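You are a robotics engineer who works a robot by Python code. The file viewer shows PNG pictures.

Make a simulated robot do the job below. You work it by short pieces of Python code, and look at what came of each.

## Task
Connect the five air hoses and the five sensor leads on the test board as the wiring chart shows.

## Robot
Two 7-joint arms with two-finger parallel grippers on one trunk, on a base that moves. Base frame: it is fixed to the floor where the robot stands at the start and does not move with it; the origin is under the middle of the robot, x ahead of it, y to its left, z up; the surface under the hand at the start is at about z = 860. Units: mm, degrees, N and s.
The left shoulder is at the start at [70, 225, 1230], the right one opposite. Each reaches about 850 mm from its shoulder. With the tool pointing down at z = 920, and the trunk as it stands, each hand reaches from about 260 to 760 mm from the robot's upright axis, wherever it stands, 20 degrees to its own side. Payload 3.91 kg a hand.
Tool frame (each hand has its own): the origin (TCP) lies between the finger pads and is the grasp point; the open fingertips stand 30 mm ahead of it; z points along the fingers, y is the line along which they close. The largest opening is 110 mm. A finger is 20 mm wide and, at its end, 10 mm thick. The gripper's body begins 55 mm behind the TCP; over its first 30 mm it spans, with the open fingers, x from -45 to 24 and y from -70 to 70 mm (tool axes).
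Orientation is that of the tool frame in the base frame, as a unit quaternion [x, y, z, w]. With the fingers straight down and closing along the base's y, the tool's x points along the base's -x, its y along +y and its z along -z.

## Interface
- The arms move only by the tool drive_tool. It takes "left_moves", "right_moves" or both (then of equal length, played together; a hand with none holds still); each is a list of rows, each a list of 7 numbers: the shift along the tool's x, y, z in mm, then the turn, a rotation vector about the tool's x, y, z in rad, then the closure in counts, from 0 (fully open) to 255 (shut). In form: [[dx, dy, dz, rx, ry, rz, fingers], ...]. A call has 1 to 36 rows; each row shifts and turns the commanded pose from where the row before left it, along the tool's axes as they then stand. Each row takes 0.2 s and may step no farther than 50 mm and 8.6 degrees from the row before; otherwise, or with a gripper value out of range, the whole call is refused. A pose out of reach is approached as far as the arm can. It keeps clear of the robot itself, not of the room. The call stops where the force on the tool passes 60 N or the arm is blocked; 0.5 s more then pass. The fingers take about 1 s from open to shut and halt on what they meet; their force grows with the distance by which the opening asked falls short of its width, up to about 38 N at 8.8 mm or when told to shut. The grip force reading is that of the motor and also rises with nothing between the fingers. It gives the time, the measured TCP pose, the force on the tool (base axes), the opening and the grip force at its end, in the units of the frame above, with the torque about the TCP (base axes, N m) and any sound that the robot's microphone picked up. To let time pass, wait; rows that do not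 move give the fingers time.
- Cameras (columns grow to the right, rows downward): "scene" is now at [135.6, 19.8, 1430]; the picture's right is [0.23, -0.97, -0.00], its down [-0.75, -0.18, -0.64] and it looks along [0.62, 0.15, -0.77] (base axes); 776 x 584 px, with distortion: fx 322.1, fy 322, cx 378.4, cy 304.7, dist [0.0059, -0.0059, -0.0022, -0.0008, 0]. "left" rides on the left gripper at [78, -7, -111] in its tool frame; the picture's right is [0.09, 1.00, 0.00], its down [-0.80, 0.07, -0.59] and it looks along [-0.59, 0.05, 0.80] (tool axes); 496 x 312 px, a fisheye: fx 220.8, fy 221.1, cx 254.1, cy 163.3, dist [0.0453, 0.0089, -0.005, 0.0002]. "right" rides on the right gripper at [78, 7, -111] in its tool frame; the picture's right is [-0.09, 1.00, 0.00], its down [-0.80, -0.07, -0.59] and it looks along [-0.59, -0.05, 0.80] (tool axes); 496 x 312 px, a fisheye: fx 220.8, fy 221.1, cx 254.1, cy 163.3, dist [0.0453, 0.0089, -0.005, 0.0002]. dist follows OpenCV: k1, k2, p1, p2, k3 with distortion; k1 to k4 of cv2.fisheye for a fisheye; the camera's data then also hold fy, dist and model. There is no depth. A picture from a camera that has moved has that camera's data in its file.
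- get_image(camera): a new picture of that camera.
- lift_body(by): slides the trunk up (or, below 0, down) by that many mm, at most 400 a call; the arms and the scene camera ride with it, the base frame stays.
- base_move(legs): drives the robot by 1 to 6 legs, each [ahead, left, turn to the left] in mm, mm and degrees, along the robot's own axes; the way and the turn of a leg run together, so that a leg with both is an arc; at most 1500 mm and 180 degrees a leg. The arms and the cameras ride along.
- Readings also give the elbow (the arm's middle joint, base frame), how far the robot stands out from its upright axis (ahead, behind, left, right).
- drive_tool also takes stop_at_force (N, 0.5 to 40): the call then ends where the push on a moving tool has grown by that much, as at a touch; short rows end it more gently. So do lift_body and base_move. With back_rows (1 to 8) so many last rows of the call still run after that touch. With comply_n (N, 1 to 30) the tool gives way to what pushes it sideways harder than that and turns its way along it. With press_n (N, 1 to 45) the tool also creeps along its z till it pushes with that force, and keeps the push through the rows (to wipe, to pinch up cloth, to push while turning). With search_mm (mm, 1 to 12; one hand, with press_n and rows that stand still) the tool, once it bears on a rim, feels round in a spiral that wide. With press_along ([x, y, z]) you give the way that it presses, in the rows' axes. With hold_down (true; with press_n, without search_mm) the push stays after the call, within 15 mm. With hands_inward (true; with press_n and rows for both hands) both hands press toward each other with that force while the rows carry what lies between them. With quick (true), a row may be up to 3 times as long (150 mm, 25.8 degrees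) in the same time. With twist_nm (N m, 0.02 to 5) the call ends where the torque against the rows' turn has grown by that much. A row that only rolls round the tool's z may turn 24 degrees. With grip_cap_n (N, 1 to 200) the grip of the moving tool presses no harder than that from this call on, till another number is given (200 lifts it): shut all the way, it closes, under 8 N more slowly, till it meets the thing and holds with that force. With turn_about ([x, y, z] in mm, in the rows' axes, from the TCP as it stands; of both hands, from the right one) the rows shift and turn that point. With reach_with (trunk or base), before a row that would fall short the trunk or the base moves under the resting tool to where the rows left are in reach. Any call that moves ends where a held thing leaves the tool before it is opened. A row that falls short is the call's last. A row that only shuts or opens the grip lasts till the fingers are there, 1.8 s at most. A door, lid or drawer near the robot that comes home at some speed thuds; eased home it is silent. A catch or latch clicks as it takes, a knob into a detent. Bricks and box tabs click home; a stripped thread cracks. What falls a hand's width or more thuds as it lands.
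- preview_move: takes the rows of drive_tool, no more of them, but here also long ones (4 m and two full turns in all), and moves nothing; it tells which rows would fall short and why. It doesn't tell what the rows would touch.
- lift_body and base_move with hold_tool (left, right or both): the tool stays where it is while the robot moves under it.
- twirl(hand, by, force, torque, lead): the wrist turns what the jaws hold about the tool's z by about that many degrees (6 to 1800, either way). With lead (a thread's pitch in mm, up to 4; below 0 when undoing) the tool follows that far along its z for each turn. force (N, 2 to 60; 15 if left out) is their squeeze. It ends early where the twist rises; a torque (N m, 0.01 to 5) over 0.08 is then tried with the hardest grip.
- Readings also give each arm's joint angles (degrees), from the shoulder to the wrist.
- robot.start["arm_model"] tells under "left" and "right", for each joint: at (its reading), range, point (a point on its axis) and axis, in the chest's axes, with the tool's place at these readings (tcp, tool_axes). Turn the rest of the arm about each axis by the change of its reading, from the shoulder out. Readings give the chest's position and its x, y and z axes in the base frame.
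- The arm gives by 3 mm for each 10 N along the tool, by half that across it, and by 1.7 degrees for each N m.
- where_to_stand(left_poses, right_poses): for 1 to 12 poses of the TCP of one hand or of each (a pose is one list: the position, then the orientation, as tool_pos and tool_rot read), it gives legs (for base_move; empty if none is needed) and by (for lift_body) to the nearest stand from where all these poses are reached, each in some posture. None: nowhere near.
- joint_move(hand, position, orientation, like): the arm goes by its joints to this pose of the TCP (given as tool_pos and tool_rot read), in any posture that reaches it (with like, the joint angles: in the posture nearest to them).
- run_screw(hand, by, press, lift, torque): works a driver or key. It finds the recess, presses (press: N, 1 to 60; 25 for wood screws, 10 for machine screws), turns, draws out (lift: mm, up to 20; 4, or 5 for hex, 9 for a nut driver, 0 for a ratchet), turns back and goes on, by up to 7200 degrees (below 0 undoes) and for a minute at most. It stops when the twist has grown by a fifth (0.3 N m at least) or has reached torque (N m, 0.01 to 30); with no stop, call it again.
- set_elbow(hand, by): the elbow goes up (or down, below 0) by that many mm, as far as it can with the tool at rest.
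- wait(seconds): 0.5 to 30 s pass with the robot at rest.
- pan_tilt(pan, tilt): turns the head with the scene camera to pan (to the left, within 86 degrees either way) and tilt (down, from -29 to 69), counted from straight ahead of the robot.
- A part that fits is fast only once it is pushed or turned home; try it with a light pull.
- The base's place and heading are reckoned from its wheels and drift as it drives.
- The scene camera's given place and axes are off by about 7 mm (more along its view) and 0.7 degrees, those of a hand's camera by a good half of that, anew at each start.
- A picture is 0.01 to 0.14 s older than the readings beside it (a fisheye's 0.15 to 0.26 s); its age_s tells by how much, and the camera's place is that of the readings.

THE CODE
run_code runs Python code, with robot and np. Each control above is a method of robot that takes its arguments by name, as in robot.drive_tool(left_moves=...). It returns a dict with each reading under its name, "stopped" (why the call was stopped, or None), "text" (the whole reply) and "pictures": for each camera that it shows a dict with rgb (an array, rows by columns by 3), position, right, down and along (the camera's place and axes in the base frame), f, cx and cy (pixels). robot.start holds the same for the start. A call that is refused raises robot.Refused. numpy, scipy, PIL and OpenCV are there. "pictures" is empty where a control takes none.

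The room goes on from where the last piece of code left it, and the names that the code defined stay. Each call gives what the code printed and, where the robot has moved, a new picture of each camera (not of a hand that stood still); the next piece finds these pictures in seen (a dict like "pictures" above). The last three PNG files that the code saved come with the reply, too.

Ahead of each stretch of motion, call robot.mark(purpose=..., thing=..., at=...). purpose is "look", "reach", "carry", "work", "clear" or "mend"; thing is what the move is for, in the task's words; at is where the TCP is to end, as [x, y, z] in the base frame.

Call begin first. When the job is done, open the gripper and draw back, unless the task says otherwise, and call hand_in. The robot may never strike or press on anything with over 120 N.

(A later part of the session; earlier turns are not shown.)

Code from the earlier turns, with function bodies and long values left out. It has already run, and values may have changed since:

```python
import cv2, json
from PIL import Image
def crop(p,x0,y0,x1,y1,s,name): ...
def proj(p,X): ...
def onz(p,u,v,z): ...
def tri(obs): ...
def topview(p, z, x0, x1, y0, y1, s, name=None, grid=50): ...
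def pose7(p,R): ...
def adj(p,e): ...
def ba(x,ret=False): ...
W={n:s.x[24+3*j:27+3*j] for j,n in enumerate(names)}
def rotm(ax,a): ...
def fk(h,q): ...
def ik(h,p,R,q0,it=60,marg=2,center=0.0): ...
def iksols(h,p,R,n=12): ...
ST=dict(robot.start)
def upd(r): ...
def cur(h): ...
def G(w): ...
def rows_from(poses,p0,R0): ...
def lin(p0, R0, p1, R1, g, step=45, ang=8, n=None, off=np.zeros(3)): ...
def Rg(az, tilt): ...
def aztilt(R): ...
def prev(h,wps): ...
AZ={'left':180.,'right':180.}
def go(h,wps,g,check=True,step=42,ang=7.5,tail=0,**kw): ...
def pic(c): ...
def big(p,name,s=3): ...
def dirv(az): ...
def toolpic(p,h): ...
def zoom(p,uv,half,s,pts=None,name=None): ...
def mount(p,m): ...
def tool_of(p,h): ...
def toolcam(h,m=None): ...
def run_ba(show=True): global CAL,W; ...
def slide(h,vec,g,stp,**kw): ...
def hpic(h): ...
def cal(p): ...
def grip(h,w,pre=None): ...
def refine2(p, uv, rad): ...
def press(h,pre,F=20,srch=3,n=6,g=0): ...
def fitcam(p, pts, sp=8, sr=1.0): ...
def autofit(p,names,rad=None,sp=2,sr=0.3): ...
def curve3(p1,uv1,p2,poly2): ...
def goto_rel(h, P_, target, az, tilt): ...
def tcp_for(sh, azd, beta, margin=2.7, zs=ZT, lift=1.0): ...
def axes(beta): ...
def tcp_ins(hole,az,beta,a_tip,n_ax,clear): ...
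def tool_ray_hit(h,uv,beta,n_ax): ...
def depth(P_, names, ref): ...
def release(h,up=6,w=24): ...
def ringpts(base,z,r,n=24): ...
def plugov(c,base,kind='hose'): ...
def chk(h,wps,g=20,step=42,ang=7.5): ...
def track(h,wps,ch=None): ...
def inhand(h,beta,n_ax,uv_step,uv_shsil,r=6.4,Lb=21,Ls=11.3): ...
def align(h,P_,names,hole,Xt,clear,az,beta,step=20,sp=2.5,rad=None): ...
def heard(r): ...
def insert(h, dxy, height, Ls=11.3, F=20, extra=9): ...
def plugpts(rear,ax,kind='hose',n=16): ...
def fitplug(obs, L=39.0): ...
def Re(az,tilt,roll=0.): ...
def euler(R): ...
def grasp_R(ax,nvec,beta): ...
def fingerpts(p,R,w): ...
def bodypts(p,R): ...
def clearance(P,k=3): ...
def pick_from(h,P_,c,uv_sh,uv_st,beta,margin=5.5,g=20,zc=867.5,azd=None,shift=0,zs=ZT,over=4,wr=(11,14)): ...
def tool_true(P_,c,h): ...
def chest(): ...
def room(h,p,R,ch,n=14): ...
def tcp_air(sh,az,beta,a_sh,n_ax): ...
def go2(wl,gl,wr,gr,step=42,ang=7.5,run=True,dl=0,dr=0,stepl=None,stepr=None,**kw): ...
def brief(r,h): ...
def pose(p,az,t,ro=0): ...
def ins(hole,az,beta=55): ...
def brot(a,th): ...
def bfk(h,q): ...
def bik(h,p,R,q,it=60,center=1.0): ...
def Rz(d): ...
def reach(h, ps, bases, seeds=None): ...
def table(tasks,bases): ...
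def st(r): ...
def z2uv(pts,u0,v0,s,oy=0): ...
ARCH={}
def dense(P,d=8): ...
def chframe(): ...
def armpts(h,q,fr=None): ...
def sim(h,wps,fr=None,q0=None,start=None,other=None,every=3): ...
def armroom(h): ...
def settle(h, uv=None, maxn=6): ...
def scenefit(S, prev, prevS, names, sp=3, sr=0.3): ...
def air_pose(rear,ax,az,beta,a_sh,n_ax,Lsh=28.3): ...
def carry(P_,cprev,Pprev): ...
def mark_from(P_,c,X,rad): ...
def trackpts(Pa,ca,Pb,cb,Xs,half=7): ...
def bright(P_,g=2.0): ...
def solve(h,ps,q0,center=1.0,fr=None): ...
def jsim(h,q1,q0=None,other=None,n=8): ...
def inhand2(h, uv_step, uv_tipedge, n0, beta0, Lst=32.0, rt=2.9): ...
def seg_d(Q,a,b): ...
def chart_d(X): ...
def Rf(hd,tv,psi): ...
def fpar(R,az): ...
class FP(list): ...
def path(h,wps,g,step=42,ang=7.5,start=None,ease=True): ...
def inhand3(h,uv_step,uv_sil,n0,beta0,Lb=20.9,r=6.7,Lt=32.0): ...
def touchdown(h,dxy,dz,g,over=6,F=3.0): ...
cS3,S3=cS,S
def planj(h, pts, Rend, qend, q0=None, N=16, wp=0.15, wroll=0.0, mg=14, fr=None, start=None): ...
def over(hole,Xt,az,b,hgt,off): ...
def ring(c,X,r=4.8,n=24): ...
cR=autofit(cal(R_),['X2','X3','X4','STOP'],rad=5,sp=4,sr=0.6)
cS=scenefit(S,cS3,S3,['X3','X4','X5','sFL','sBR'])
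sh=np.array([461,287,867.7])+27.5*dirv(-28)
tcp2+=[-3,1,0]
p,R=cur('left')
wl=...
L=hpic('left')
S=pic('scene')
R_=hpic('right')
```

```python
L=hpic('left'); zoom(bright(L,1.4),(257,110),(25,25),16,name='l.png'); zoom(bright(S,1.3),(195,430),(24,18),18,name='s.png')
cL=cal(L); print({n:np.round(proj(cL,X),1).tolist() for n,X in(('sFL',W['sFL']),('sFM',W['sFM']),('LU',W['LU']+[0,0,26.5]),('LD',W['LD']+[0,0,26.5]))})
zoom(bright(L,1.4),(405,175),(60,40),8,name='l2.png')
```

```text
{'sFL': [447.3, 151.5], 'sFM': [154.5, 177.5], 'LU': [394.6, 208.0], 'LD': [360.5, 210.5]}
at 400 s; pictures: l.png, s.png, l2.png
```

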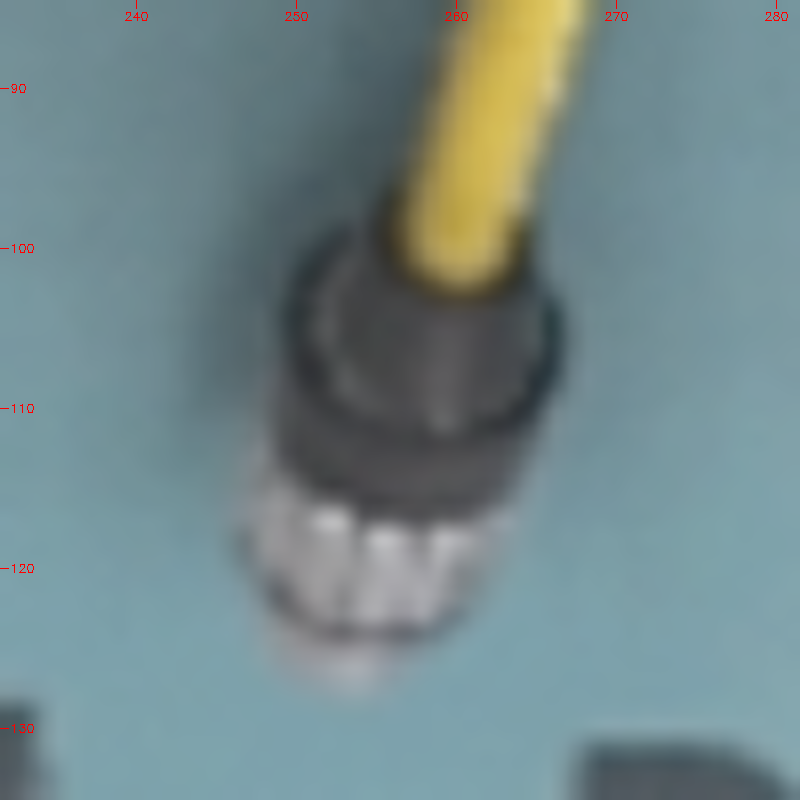

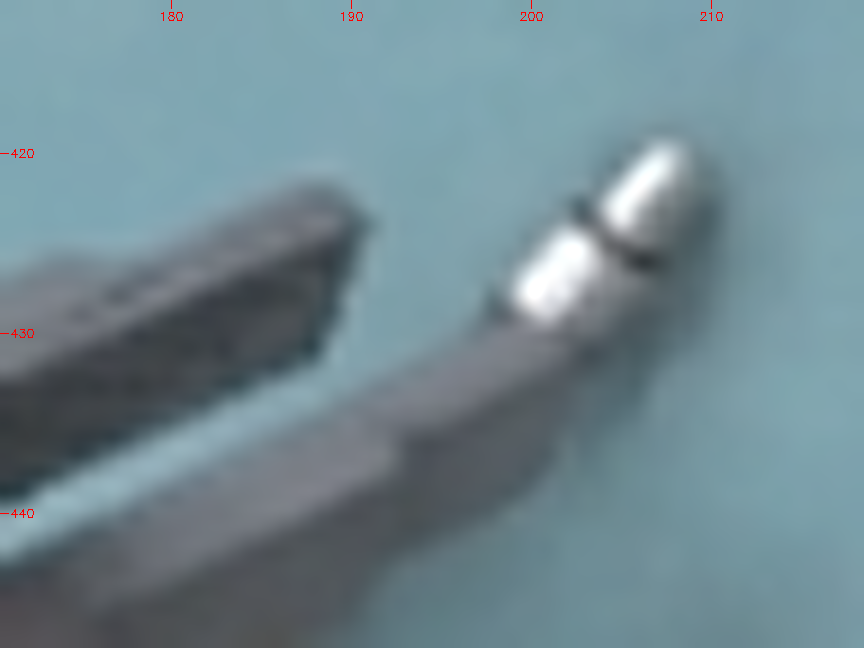

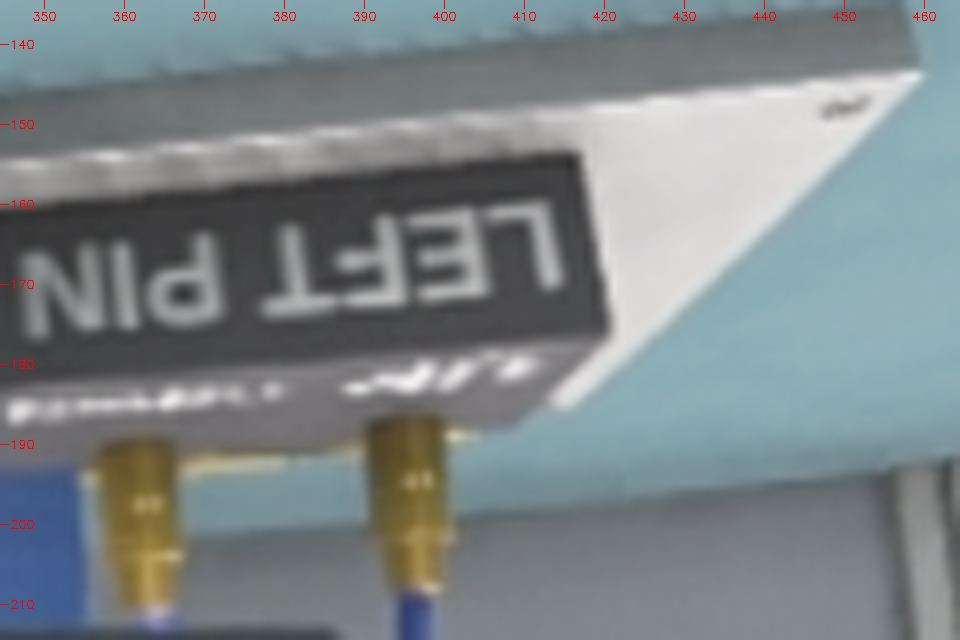

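```python
sFL=W['sFL'].copy(); sFL[2]=874
cL=fitcam(cal(L),[(sFL,450.2,147.9),(W['sFM'],153.8,176.3),(W['LU']+[0,0,26.5],396.5,208.2),(W['LD']+[0,0,26.5],363.2,210.3)],4,0.4)
cS=scenefit(S,cS3,S3,['X2','X3','X4','X5','STOP','READER','sFL','sBR','sBM','sFM'])
for s_,uv_ in((0,(260.3,99.5)),(7.3,(257.9,104.3)),(27.5,(254.4,117.3)),(38,(253,123.2))): print(s_,np.round(onz(cL,*uv_,867.7),1))
print(onz(cS,208.3,420.5,867.7),onz(cS,204.7,425,867.7))
print(tri([(cL,254.4,117.3),(cS,204.7,425)]), tri([(cL,253,123.2),(cS,208.3,420.5)]))
pT,RT=tool_true(L,cL,'left'); print('off',cur('left')[0]-pT)
zoom(bright(S,1.3),(195,430),(24,18),18,pts=proj(cS,fingerpts(pT,RT,22.2)[[0,1,2,3,4,5,36,37,38,39,40,41]]),name='s.png')
```

```text
cam fix [ 4.89 -1.51  0.55 -0.14  0.14 -0.13] res [0.6, 0.2, 0.6, 0.7]
  cam fix [ 2.1  -3.3  -5.56  0.45 -0.16 -0.31] res [0.4, 0.1, 0.2, 0.3, 1.3, 1.0, 0.8, 1.9, 4.9, 3.5]
  cam fix [-0.11 -0.57  0.22 -0.02  0.02  0.08] res [0.3, 0.1, 0.2, 0.3, 1.1, 0.8, 0.3, 0.7, 4.8, 3.4]
0 [469.7 289.5 867.7]
7.3 [475.  285.3 867.7]
27.5 [491.9 274.9 867.7]
38 [500.8 269.6 867.7]
[504.80831774 273.22622957 867.7       ] [495.4176005  278.99830359 867.7       ]
(array([493.50963512, 276.3376101 , 868.72969336]), [array([2.2, 1.7]), array([0.8, 0.8])]) (array([502.97880104, 270.76519282, 868.37442619]), [array([2.1, 1.6]), array([0.8, 0.7])])
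off [-4.79143698  0.92925048 -1.33748556]
at 400 s; pictures: s.png
```

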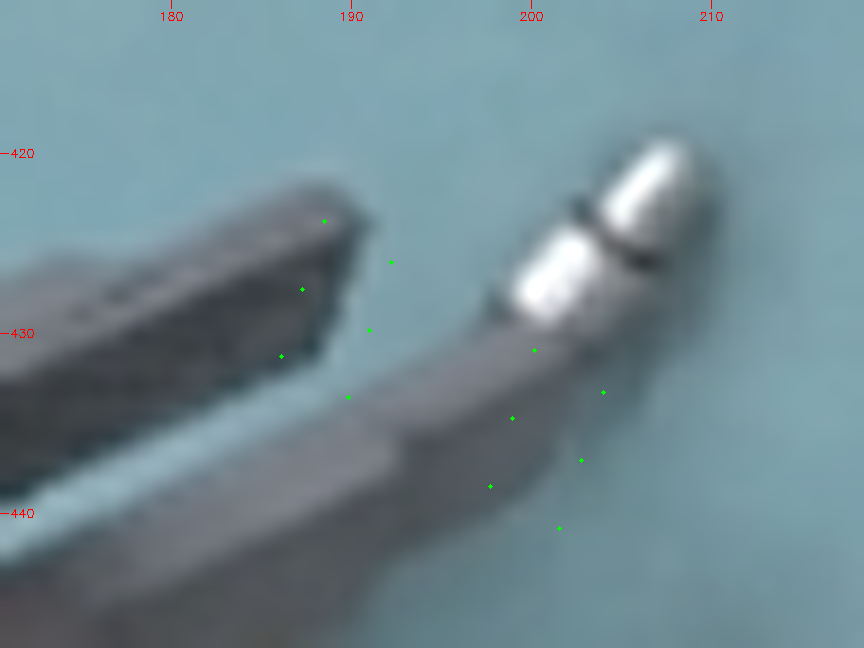

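```python
def pick2(h,sh,azd,off,margin=6,g=21,beta=55):
    az_cam=azd-180; az_cam+=360*np.round((AZ[h]-az_cam)/360)
    tc_,ash=tcp_for(sh,azd,beta,margin); t1=tc_+off; print('aim',np.round(t1,1))
    r=go(h,[(t1+[0,0,14],az_cam,beta-90)],g,step=15,ang=4)
    if r is None: return None
    p,R=cur(h); dz=p[2]-t1[2]; dn=lambda d_:[float(v) for v in R.T@np.array([0,0,-d_])]+[0.,0.,0.,G(g)]
    r=upd(robot.drive_tool(**{h+'_moves':[dn((dz-3)/3)]*3+[dn(1.3)]*7},stop_at_force=2.5)); brief(r,h)
    print('touch at',round(cur(h)[0][2]-t1[2],1),'from the aim' if r['stopped'] else 'NO TOUCH')
    if r['stopped'] and cur(h)[0][2]>t1[2]+3.5: print('met something early'); return None
    return grip(h,0,pre=[0,0,1.0] if r['stopped'] else None)
r=pick2('left',[492.3,274.7,867.7],-32,cur('left')[0]-pT)
L=hpic('left'); S=pic('scene'); zoom(bright(L,1.8),(250,148),(30,27),14,name='l.png'); zoom(bright(S,1.3),(198,430),(24,18),18,name='s.png')
```

```text
aim [461.6 291.8 890.4]
t=400.8 left p=[461.9 290.8 905.6] az=148.4 tilt=-35.3 roll=0.3 F=[-0.9, 0.1, -0.5] w=21.2 gf=0.0 q=[30.9, 85.5, -98.2, 101.4, 5.1, 6.7, 53.5] elbow=[212.2, 402.3, 1383.3] stop=None
t=402.8 left p=[462.  291.9 890.1] az=148.6 tilt=-35.3 roll=0.4 F=[0.1, -0.5, 0.4] w=21.2 gf=0.1 q=[29.9, 83.0, -98.4, 98.4, 6.3, 7.2, 53.7] elbow=[221.4, 404.6, 1368.7] stop=stopped in row 7 (left hand): the force on the tool changed by as much as was asked; the commanded pose now lies on the row's line, as far along as the tool got
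   > stopped in row 7 (left hand): the force on the tool changed by as much as was asked; the commanded pose now lies on the row's line, as far along as the tool got
touch at -0.3 from the aim
t=403.7 left p=[462.5 292.5 891.8] az=148.6 tilt=-35.3 roll=0.4 F=[0.0, 0.3, 0.0] w=12.4 gf=38.7 q=[30.0, 83.1, -98.3, 98.8, 6.2, 7.1, 53.7] elbow=[222.2, 400.6, 1373.0] stop=None
at 404 s; pictures: scene, left, l.png, s.png
```

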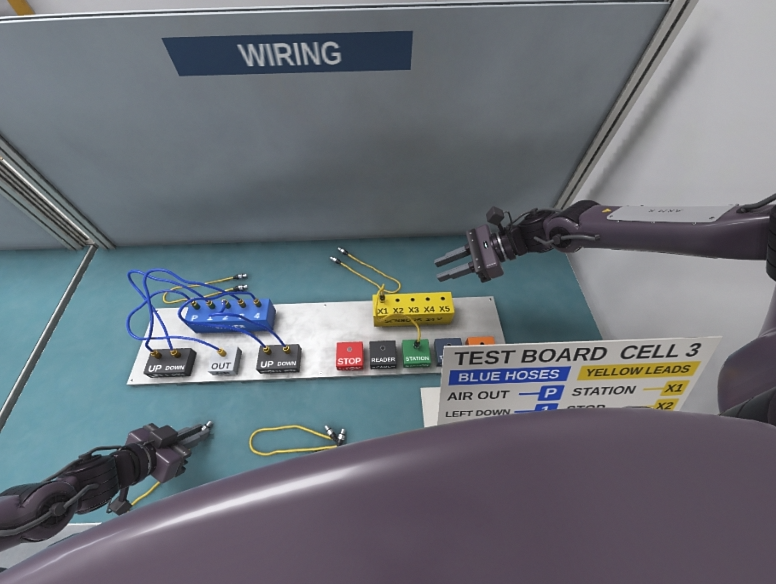

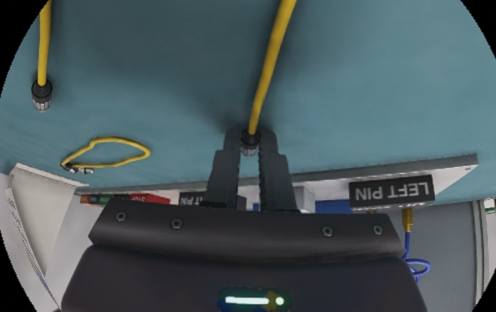

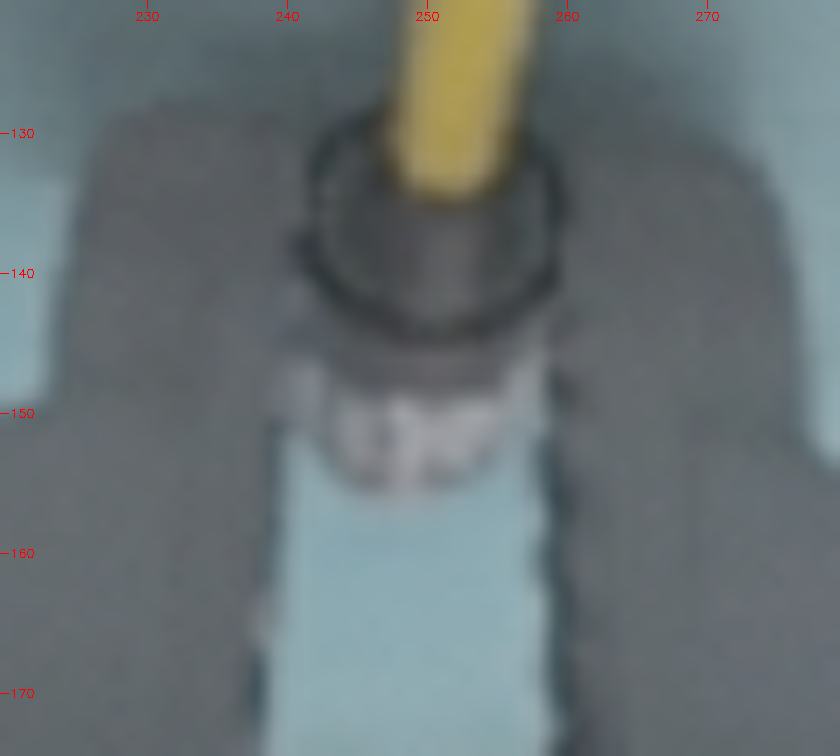

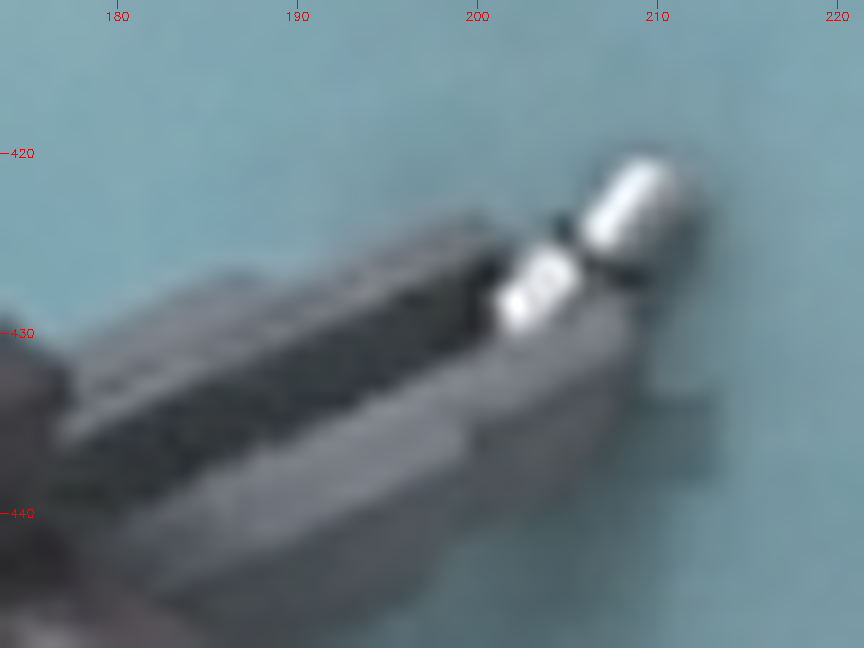

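```python
for n0 in(-22,-23,-24,-25):
    Xt,b=inhand3('left',(250.5,136.2),(248.5,155.5),n0,55,Lb=20.2,r=6.7,Lt=30.7); print(np.round(Xt,1))
pT=cur('left')[0]-np.array([-4.8,0.9,-1.3]); RT=cur('left')[1]; X=RT.T@(np.array([492.3,274.7,867.7])-pT); a_,n_=axes(55); print('shoulder from the mat fit: a',X@a_,'n',X@n_,'y',X[1])
```

```text
beta 53.5 step a 6.1 n -21.8 tip px [248.2 151.8]
[-16.6   0.3  39.4]
beta 54.25 step a 7.9 n -22.9 tip px [248.2 152.1]
[-17.9   0.3  41.1]
beta 55.0 step a 9.7 n -24.0 tip px [248.2 152.4]
[-19.3   0.4  42.8]
beta 55.75 step a 11.4 n -25.2 tip px [248.2 152.6]
[-20.7   0.5  44.5]
shoulder from the mat fit: a 30.01764467627378 n -25.561746045581785 y -1.1437426240854165
at 404 s; pictures: none, as the robot has not moved
```

```python
R_=hpic('right'); big(bright(R_,1.3),'r.png',3); zoom(bright(S,1.2),(398,315),(35,35),12,name='s.png')
cR=autofit(cal(R_),['X2','X3','X4','STOP','READER'],rad=5,sp=4,sr=0.6); cS=scenefit(S,cS3,S3,['X2','X3','X4','X5','STOP','READER','sFL','sBR'])
```

```text
cam fix [ 4.67 -1.27  0.68  0.12 -0.    0.12] res [0.1, 0.0, 0.1, 0.1, 0.1]
  cam fix [-0.36  2.9  -2.53  0.01 -0.2  -0.49] res [0.3, 0.3, 0.3, 0.2, 0.9, 0.8, 0.7, 0.7]
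  cam fix [ 0.35 -0.21 -0.14  0.04  0.06 -0.03] res [0.3, 0.2, 0.4, 0.5, 0.7, 0.8, 0.1, 1.2]
at 404 s; pictures: r.png, s.png
```

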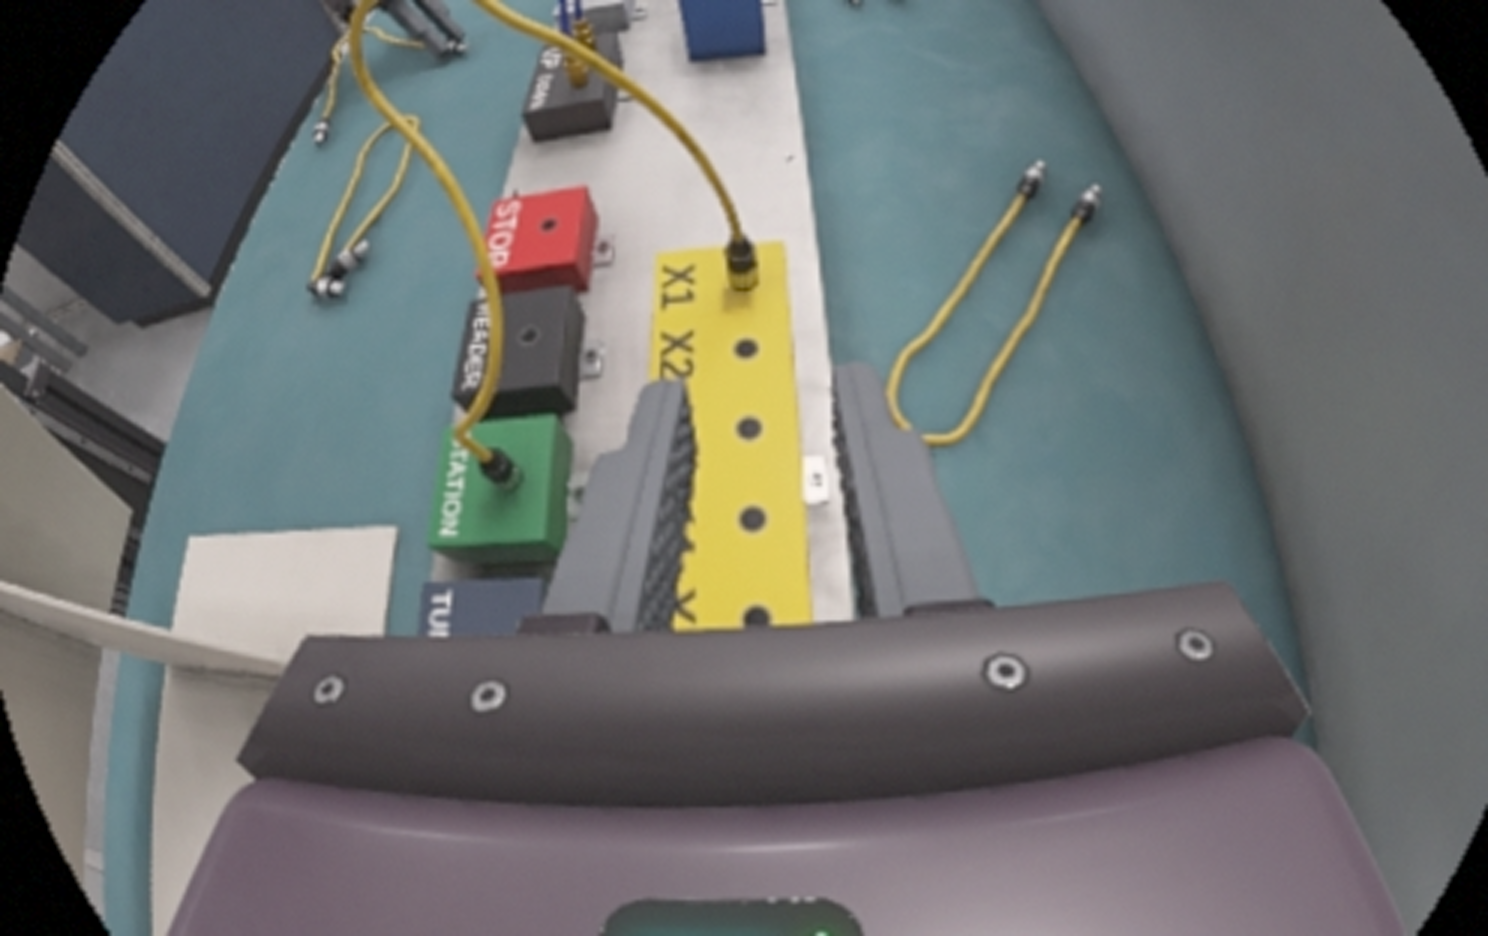

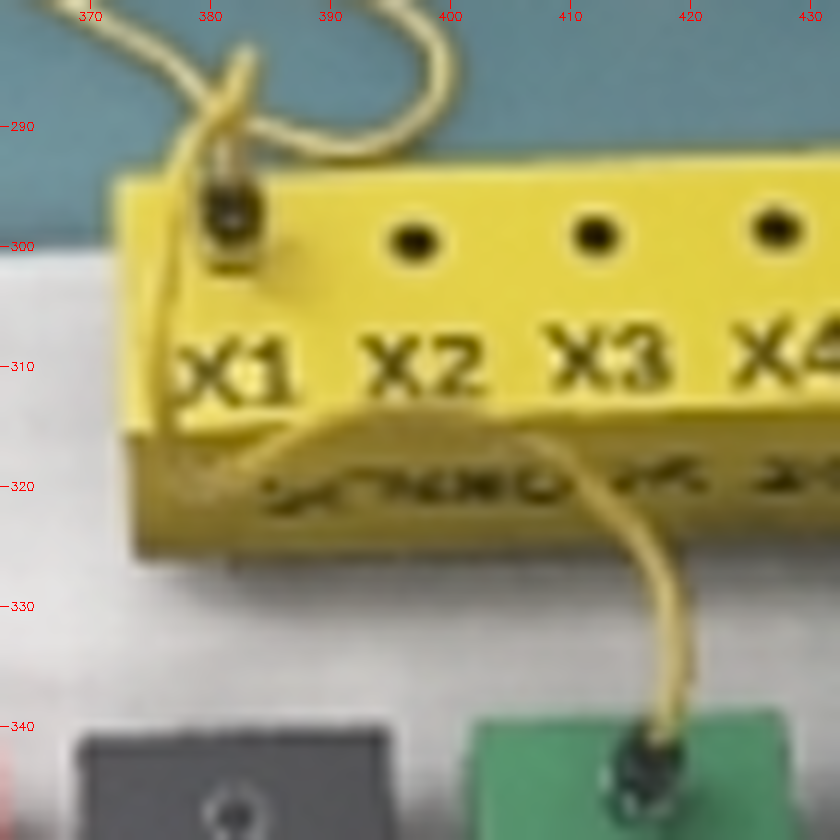

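```python
pA=[(417.5,342),(419,333),(416,324),(408,317),(398,314),(388,316),(380,320),(376,318)]; pB=[(376,318),(376,308),(377.5,294),(381,288),(383,284),(382,290),(381.7,295)]
A1=[curve3(cR,np.array(u)/3,cS,pA) for u in[(462,433),(492,385),(492,290),(450,185),(400,120),(358,60),(365,10)]]; B1=[curve3(cR,np.array(u)/3,cS,pB) for u in[(490,5),(580,52),(670,120),(725,195)]]
for a in A1+B1: print(a)
ARCH['L1']=np.array([W['STATION']+[0,0,28]]+[a[0] for a in A1+B1]+[W['X1']+[0,0,28]])
pe=((735,-135,1445),-45,48); qe,e=solve('left',pe,[105,39,-82,115,-59,-5,-60]); print(np.round(qe),e)
Q,X,RR,EL=planj('left',[(470,295,1020),(485,280,1200),(505,200,1390),(600,30,1460),pe[0]],Re(*pe[1:]),qe,wroll=0.03,N=18)
for q,x,R,el in zip(Q,X,RR,EL): print(np.round(x),np.round(euler(R)),np.round(q),np.round(el),'hang',np.round((x-70*R@a_)[:2]))
```

```text
(array([ 651., -204.,  953.]), np.float64(0.0))
(array([ 674., -198.,  975.]), np.float64(0.1))
(array([ 681., -174.,  999.]), np.float64(0.1))
(array([ 669., -144., 1025.]), np.float64(0.1))
(array([ 652., -123., 1044.]), np.float64(0.1))
(array([ 641., -111., 1066.]), np.float64(0.2))
(array([ 648., -102., 1080.]), np.float64(7.7))
(array([ 699., -121., 1076.]), np.float64(0.1))
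(array([ 724., -127., 1056.]), np.float64(0.0))
(array([ 748., -129., 1025.]), np.float64(0.1))
(array([ 762., -128.,  986.]), np.float64(0.0))
[120.  25. -87. 100. -56.   7. -57.] 1.8706242393295635e-13
[466. 295. 943.] [137. -37.  -3.] [ 35.  92. -97. 106.  -2.  12.  45.] [ 202.  405. 1408.] hang [414. 341.]
[469. 295. 996.] [125. -38.  -7.] [ 40.  99. -94. 111. -11.  18.  36.] [ 179.  400. 1439.] hang [425. 350.]
[ 472.  295. 1048.] [113. -38. -12.] [ 46. 106. -91. 116. -19.  23.  28.] [ 154.  390. 1461.] hang [438. 355.]
[ 477.  292. 1100.] [100. -37. -19.] [ 53. 111. -88. 120. -28.  27.  20.] [ 130.  379. 1473.] hang [452. 357.]
[ 481.  287. 1152.] [ 87. -35. -25.] [ 60. 115. -83. 123. -37.  32.  13.] [ 109.  368. 1476.] hang [467. 355.]
[ 485.  279. 1203.] [ 76. -32. -32.] [ 67. 117. -79. 126. -46.  37.   6.] [  94.  361. 1469.] hang [481. 349.]
[ 490.  267. 1257.] [ 64. -27. -38.] [ 75. 118. -73. 128. -54.  42.   1.] [  86.  358. 1456.] hang [496. 337.]
[ 495.  249. 1310.] [ 54. -21. -44.] [ 83. 116. -68. 129. -61.  47.  -4.] [  90.  362. 1440.] hang [510. 317.]
[ 500.  225. 1356.] [ 44. -14. -48.] [ 91. 112. -64. 130. -66.  50.  -8.] [ 107.  373. 1426.] hang [524. 290.]
[ 509.  197. 1391.] [ 35.  -6. -49.] [ 98. 105. -62. 131. -69.  51. -11.] [ 137.  387. 1419.] hang [540. 257.]
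[ 524.  162. 1418.] [ 26.   3. -49.] [104.  96. -62. 130. -70.  49. -14.] [ 182.  401. 1425.] hang [561. 214.]
[ 547.  119. 1439.] [ 17.  12. -47.] [109.  85. -63. 129. -70.  44. -16.] [ 236.  407. 1441.] hang [586. 161.]
[ 574.   72. 1454.] [  8.  21. -43.] [112.  73. -66. 127. -68.  38. -20.] [ 292.  401. 1466.] hang [613. 105.]
[ 603.   27. 1460.] [ -0.  28. -38.] [115.  62. -70. 123. -67.  32. -26.] [ 342.  384. 1490.] hang [638.  51.]
[ 633.  -15. 1460.] [ -9.  35. -32.] [117.  52. -74. 119. -65.  25. -32.] [ 382.  360. 1513.] hang [663.   1.]
[ 665.  -56. 1458.] [-20.  41. -24.] [118.  43. -79. 113. -62.  19. -40.] [ 417.  329. 1533.] hang [689. -47.]
[ 699.  -96. 1453.] [-31.  45. -13.] [119.  34. -83. 107. -59.  13. -48.] [ 445.  294. 1549.] hang [715. -95.]
[ 735. -135. 1445.] [-45.  48.  -0.] [120.  25. -87. 100. -56.   7. -57.] [ 469.  254. 1560.] hang [ 741. -141.]
at 404 s; pictures: none, as the robot has not moved
```

```python
Q,X,RR,EL=planj('left',[(468,295,1020),(482,275,1210),(500,190,1410),(570,35,1480),(655,-70,1480),pe[0]],Re(*pe[1:]),qe,wroll=0.03,N=18)
print(np.round(Q.min(0)),np.round(Q.max(0)))
wl=[(X[i],*euler(RR[i])) for i in(1,3,5,7,9,11,13,15,17)]
wr=[((800,-300,1115),90,58)]; Qr=sim('right',wr)
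robot.mark(purpose='carry',thing='sensor lead STOP-X2',at=list(pe[0]))
r=go2(wl,0,wr,30,stepl=34,stepr=15,ang=6.5,dr=18)
if r: R_=settle('right',maxn=9); S=pic('scene'); big(R_,'r.png',3); L=hpic('left'); big(L,'l.png',3)
```

```text
[ 35.  25. -97. 100. -70.   8. -56.] [122. 118. -61. 131.  -2.  54.  45.]
2 [ 800. -300. 1115.] [  87.   63. -115.   79.  -24.   52. -133.] err 0.0 elb [ 517. -566. 1403.] chart 61 wall 163 hoses 163 other nan
32 every row is in reach
t=412.0 left p=[ 733.8 -138.6 1443.1] az=-45.0 tilt=47.9 roll=-0.1 F=[-0.6, -0.8, 0.0] w=12.4 gf=38.7 q=[112.6, 23.8, -78.1, 99.3, -63.2, 2.5, -60.0] elbow=[482.8, 253.5, 1533.4] stop=None
t=412.0 right p=[ 800.2 -301.1 1114. ] az=90.5 tilt=58.2 roll=-0.3 F=[0.3, -0.4, 0.1] w=30.9 gf=0.1 q=[93.4, 61.8, -126.0, 79.6, -13.9, 53.4, -126.6] elbow=[517.5, -563.1, 1420.9] stop=None
moving px 990
moving px 1116
moving px 1103
moving px 1005
moving px 1185
moving px 1099
moving px 30983
moving px 11625
moving px 9299
at 420 s; pictures: scene, right, left, r.png, l.png
```

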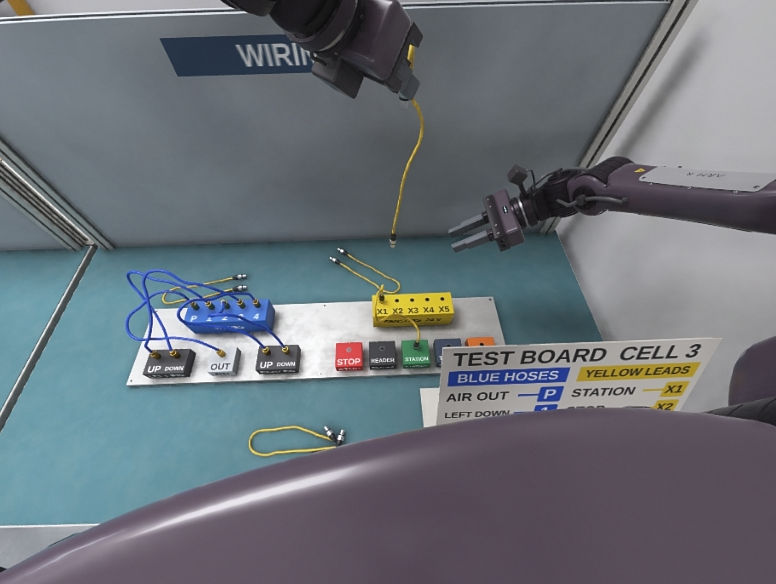

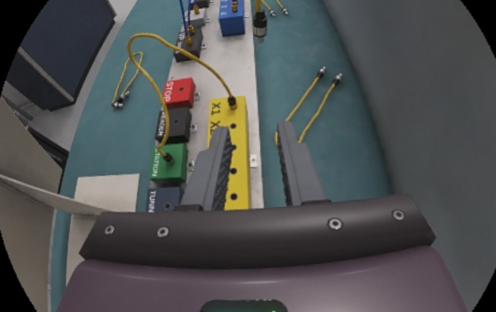

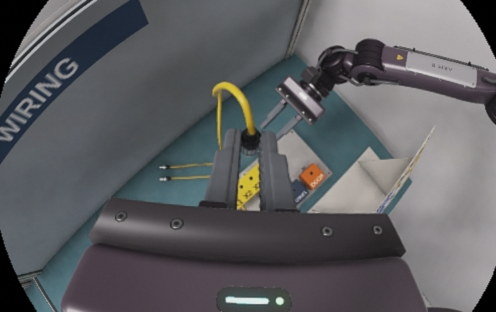

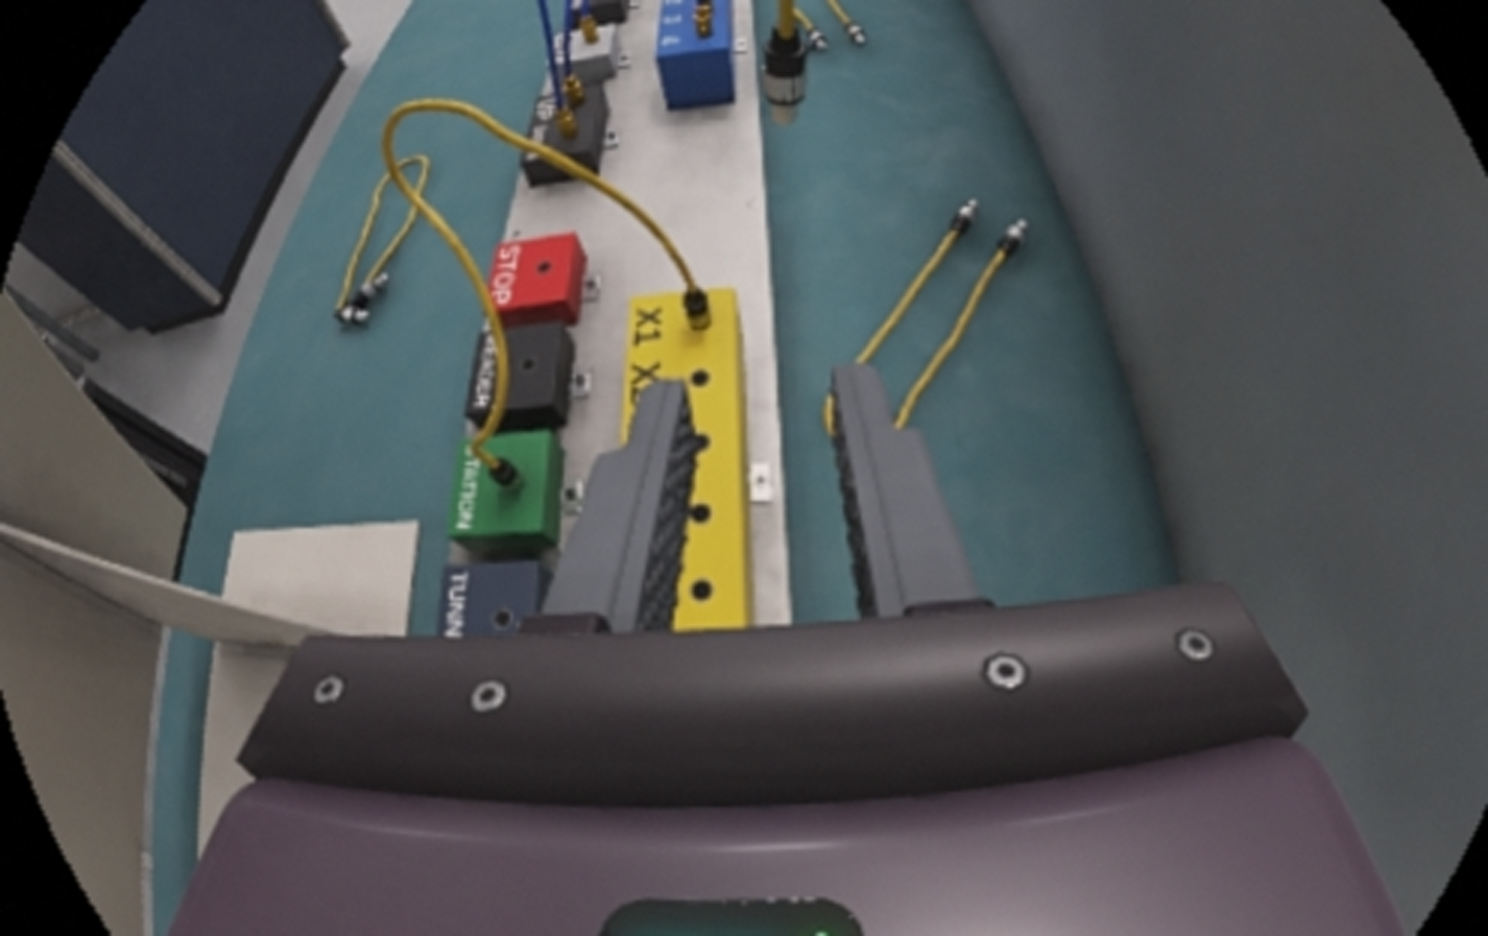

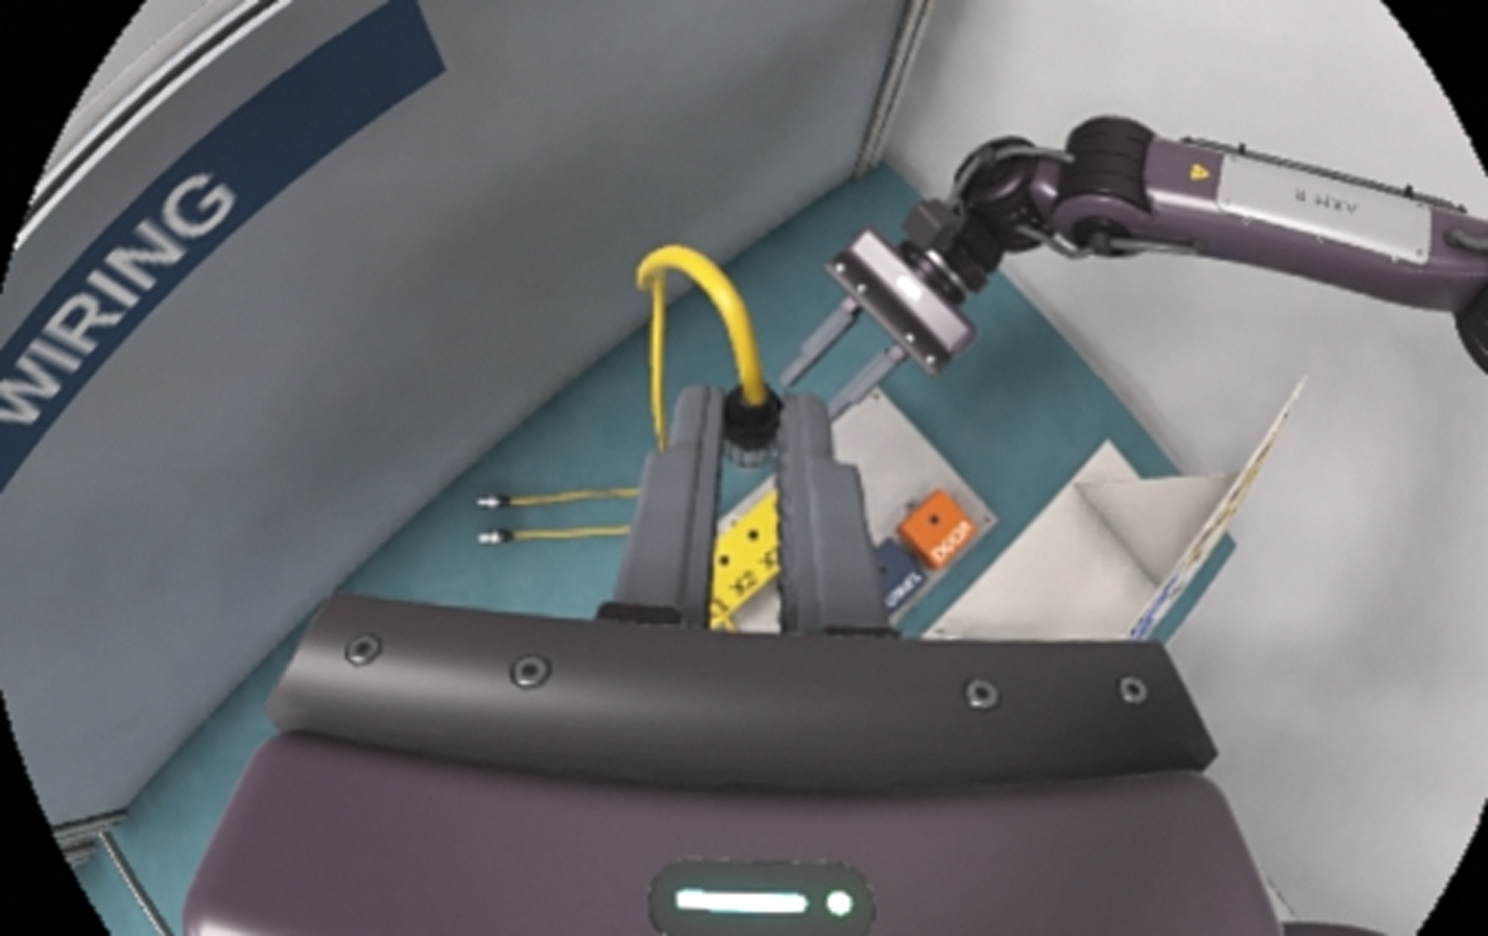

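```python
R0_=R_; R_=hpic('right'); S=pic('scene')
cR=autofit(cal(R_),['X2','X4','X5','STOP','READER'],rad=5,sp=4,sr=0.6); cR=autofit(cR,['X2','X4','X5','STOP','READER'])
cS=scenefit(S,cS3,S3,['X2','X3','X4','X5','STOP','READER','sFL','sBR'])
im=np.hstack([zoom(bright(R0_,1.4),(261,27),(22,27),14),zoom(bright(R_,1.4),(261,27),(22,27),14)]); Image.fromarray(im).save('r.png'); zoom(bright(S,1.4),(393,240),(20,20),18,name='s.png')
```

```text
cam fix [ 5.9  -2.69  1.41  0.17 -0.03  0.2 ] res [0.1, 1.5, 0.2, 0.1, 0.1]
  cam fix [ 0.27 -0.29  0.11  0.03  0.02  0.02] res [0.1, 2.2, 0.3, 0.0, 0.1]
  cam fix [ 0.05 -3.71 -4.62  0.36 -0.21 -0.16] res [0.3, 0.0, 0.1, 0.3, 1.0, 0.7, 0.8, 0.5]
  cam fix [-0.92  0.74  0.8  -0.06 -0.03 -0.03] res [0.4, 0.2, 0.2, 0.2, 0.9, 0.3, 0.3, 0.4]
at 420 s; pictures: r.png, s.png
```

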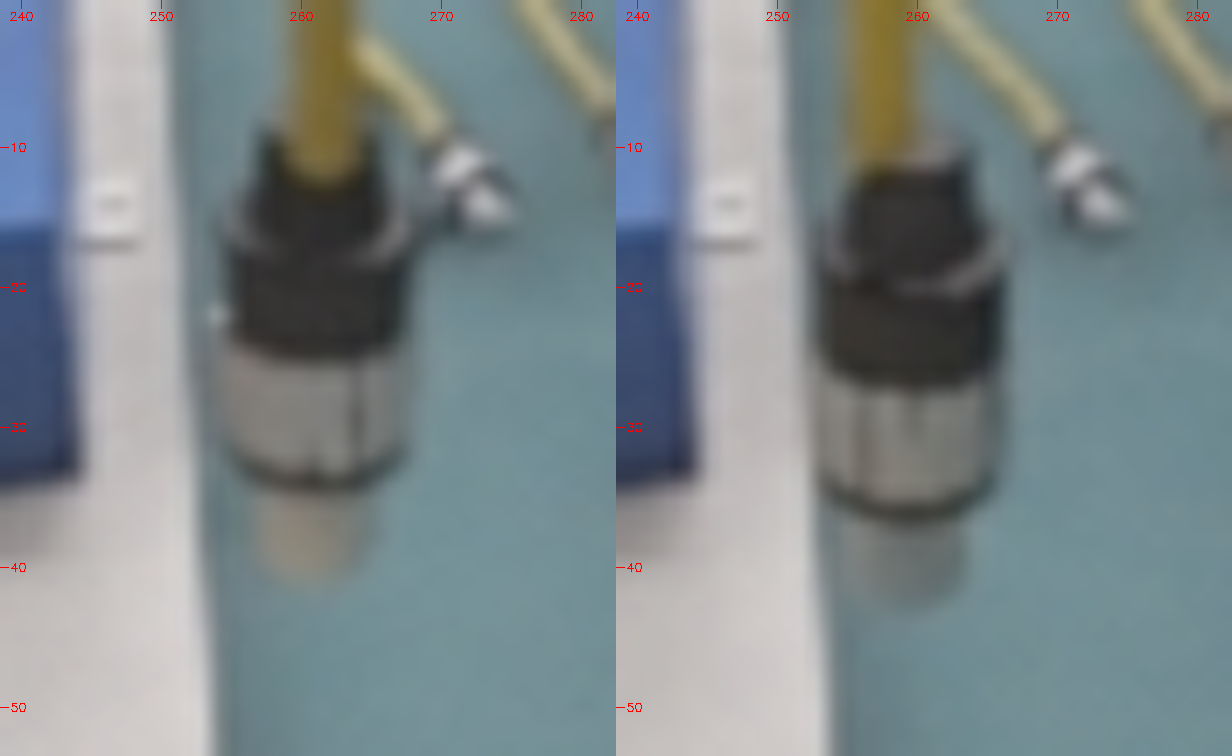

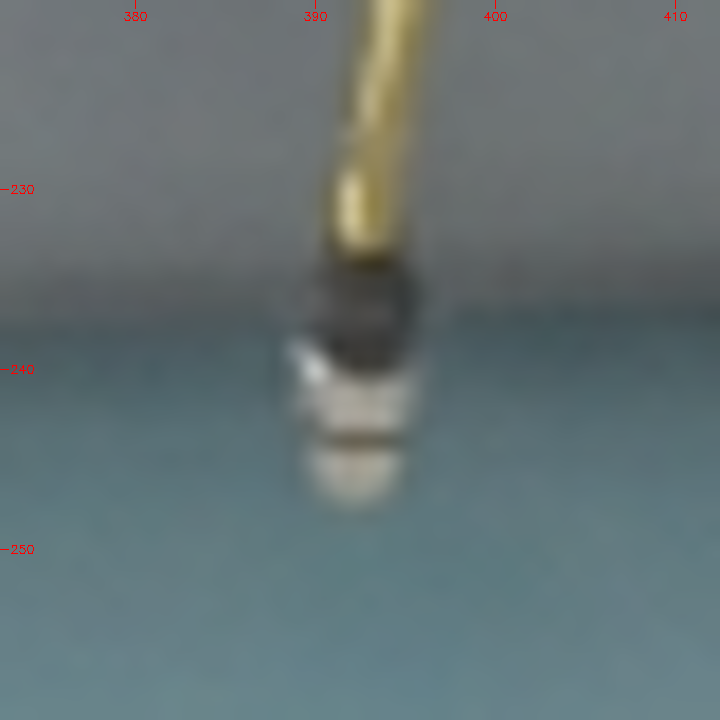

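```python
def settle2(h,box=(200,0,330,110),maxn=10,dt=0.7):
    x0,y0,x1,y1=box; f=lambda P: cv2.GaussianBlur(P['rgb'][y0:y1,x0:x1].astype(np.float32),(0,0),1.0)
    P0=hpic(h)
    for k in range(maxn):
        upd(robot.wait(seconds=dt)); P1=hpic(h); A,B=f(P0),f(P1); B=B*(A.mean((0,1))/B.mean((0,1)))
        n=int((np.abs(A-B).max(2)>18).sum()); print('moving px',n); P0=P1
        if n<6: break
    return P1
R_=settle2('right',(245,0,285,55)); S=pic('scene')
cR=autofit(cal(R_),['X2','X5','STOP','READER','TUNNEL'],rad=5,sp=4,sr=0.6); cR=autofit(cR,['X2','X5','STOP','READER','TUNNEL'])
cS=scenefit(S,cS3,S3,['X2','X3','X4','X5','STOP','READER','sFL','sBR'])
zoom(bright(R_,1.4),(261,27),(27,27),14,name='r.png'); zoom(bright(S,1.4),(393,240),(20,20),18,name='s.png')
```

```text
moving px 247
moving px 0
  cam fix [ 5.44 -1.88  1.87  0.04 -0.03  0.13] res [0.1, 0.1, 0.1, 0.0, 0.1]
  cam fix [ 0.24 -0.06  0.11  0.    0.02  0.01] res [0.1, 0.1, 0.1, 0.0, 0.1]
  cam fix [ 0.03 -3.69 -4.58  0.37 -0.21 -0.16] res [0.3, 0.1, 0.1, 0.3, 1.0, 0.7, 0.8, 0.6]
  cam fix [-0.91  0.73  0.77 -0.07 -0.03 -0.02] res [0.4, 0.2, 0.2, 0.2, 1.0, 0.3, 0.3, 0.4]
at 421 s; pictures: scene, r.png, s.png
```

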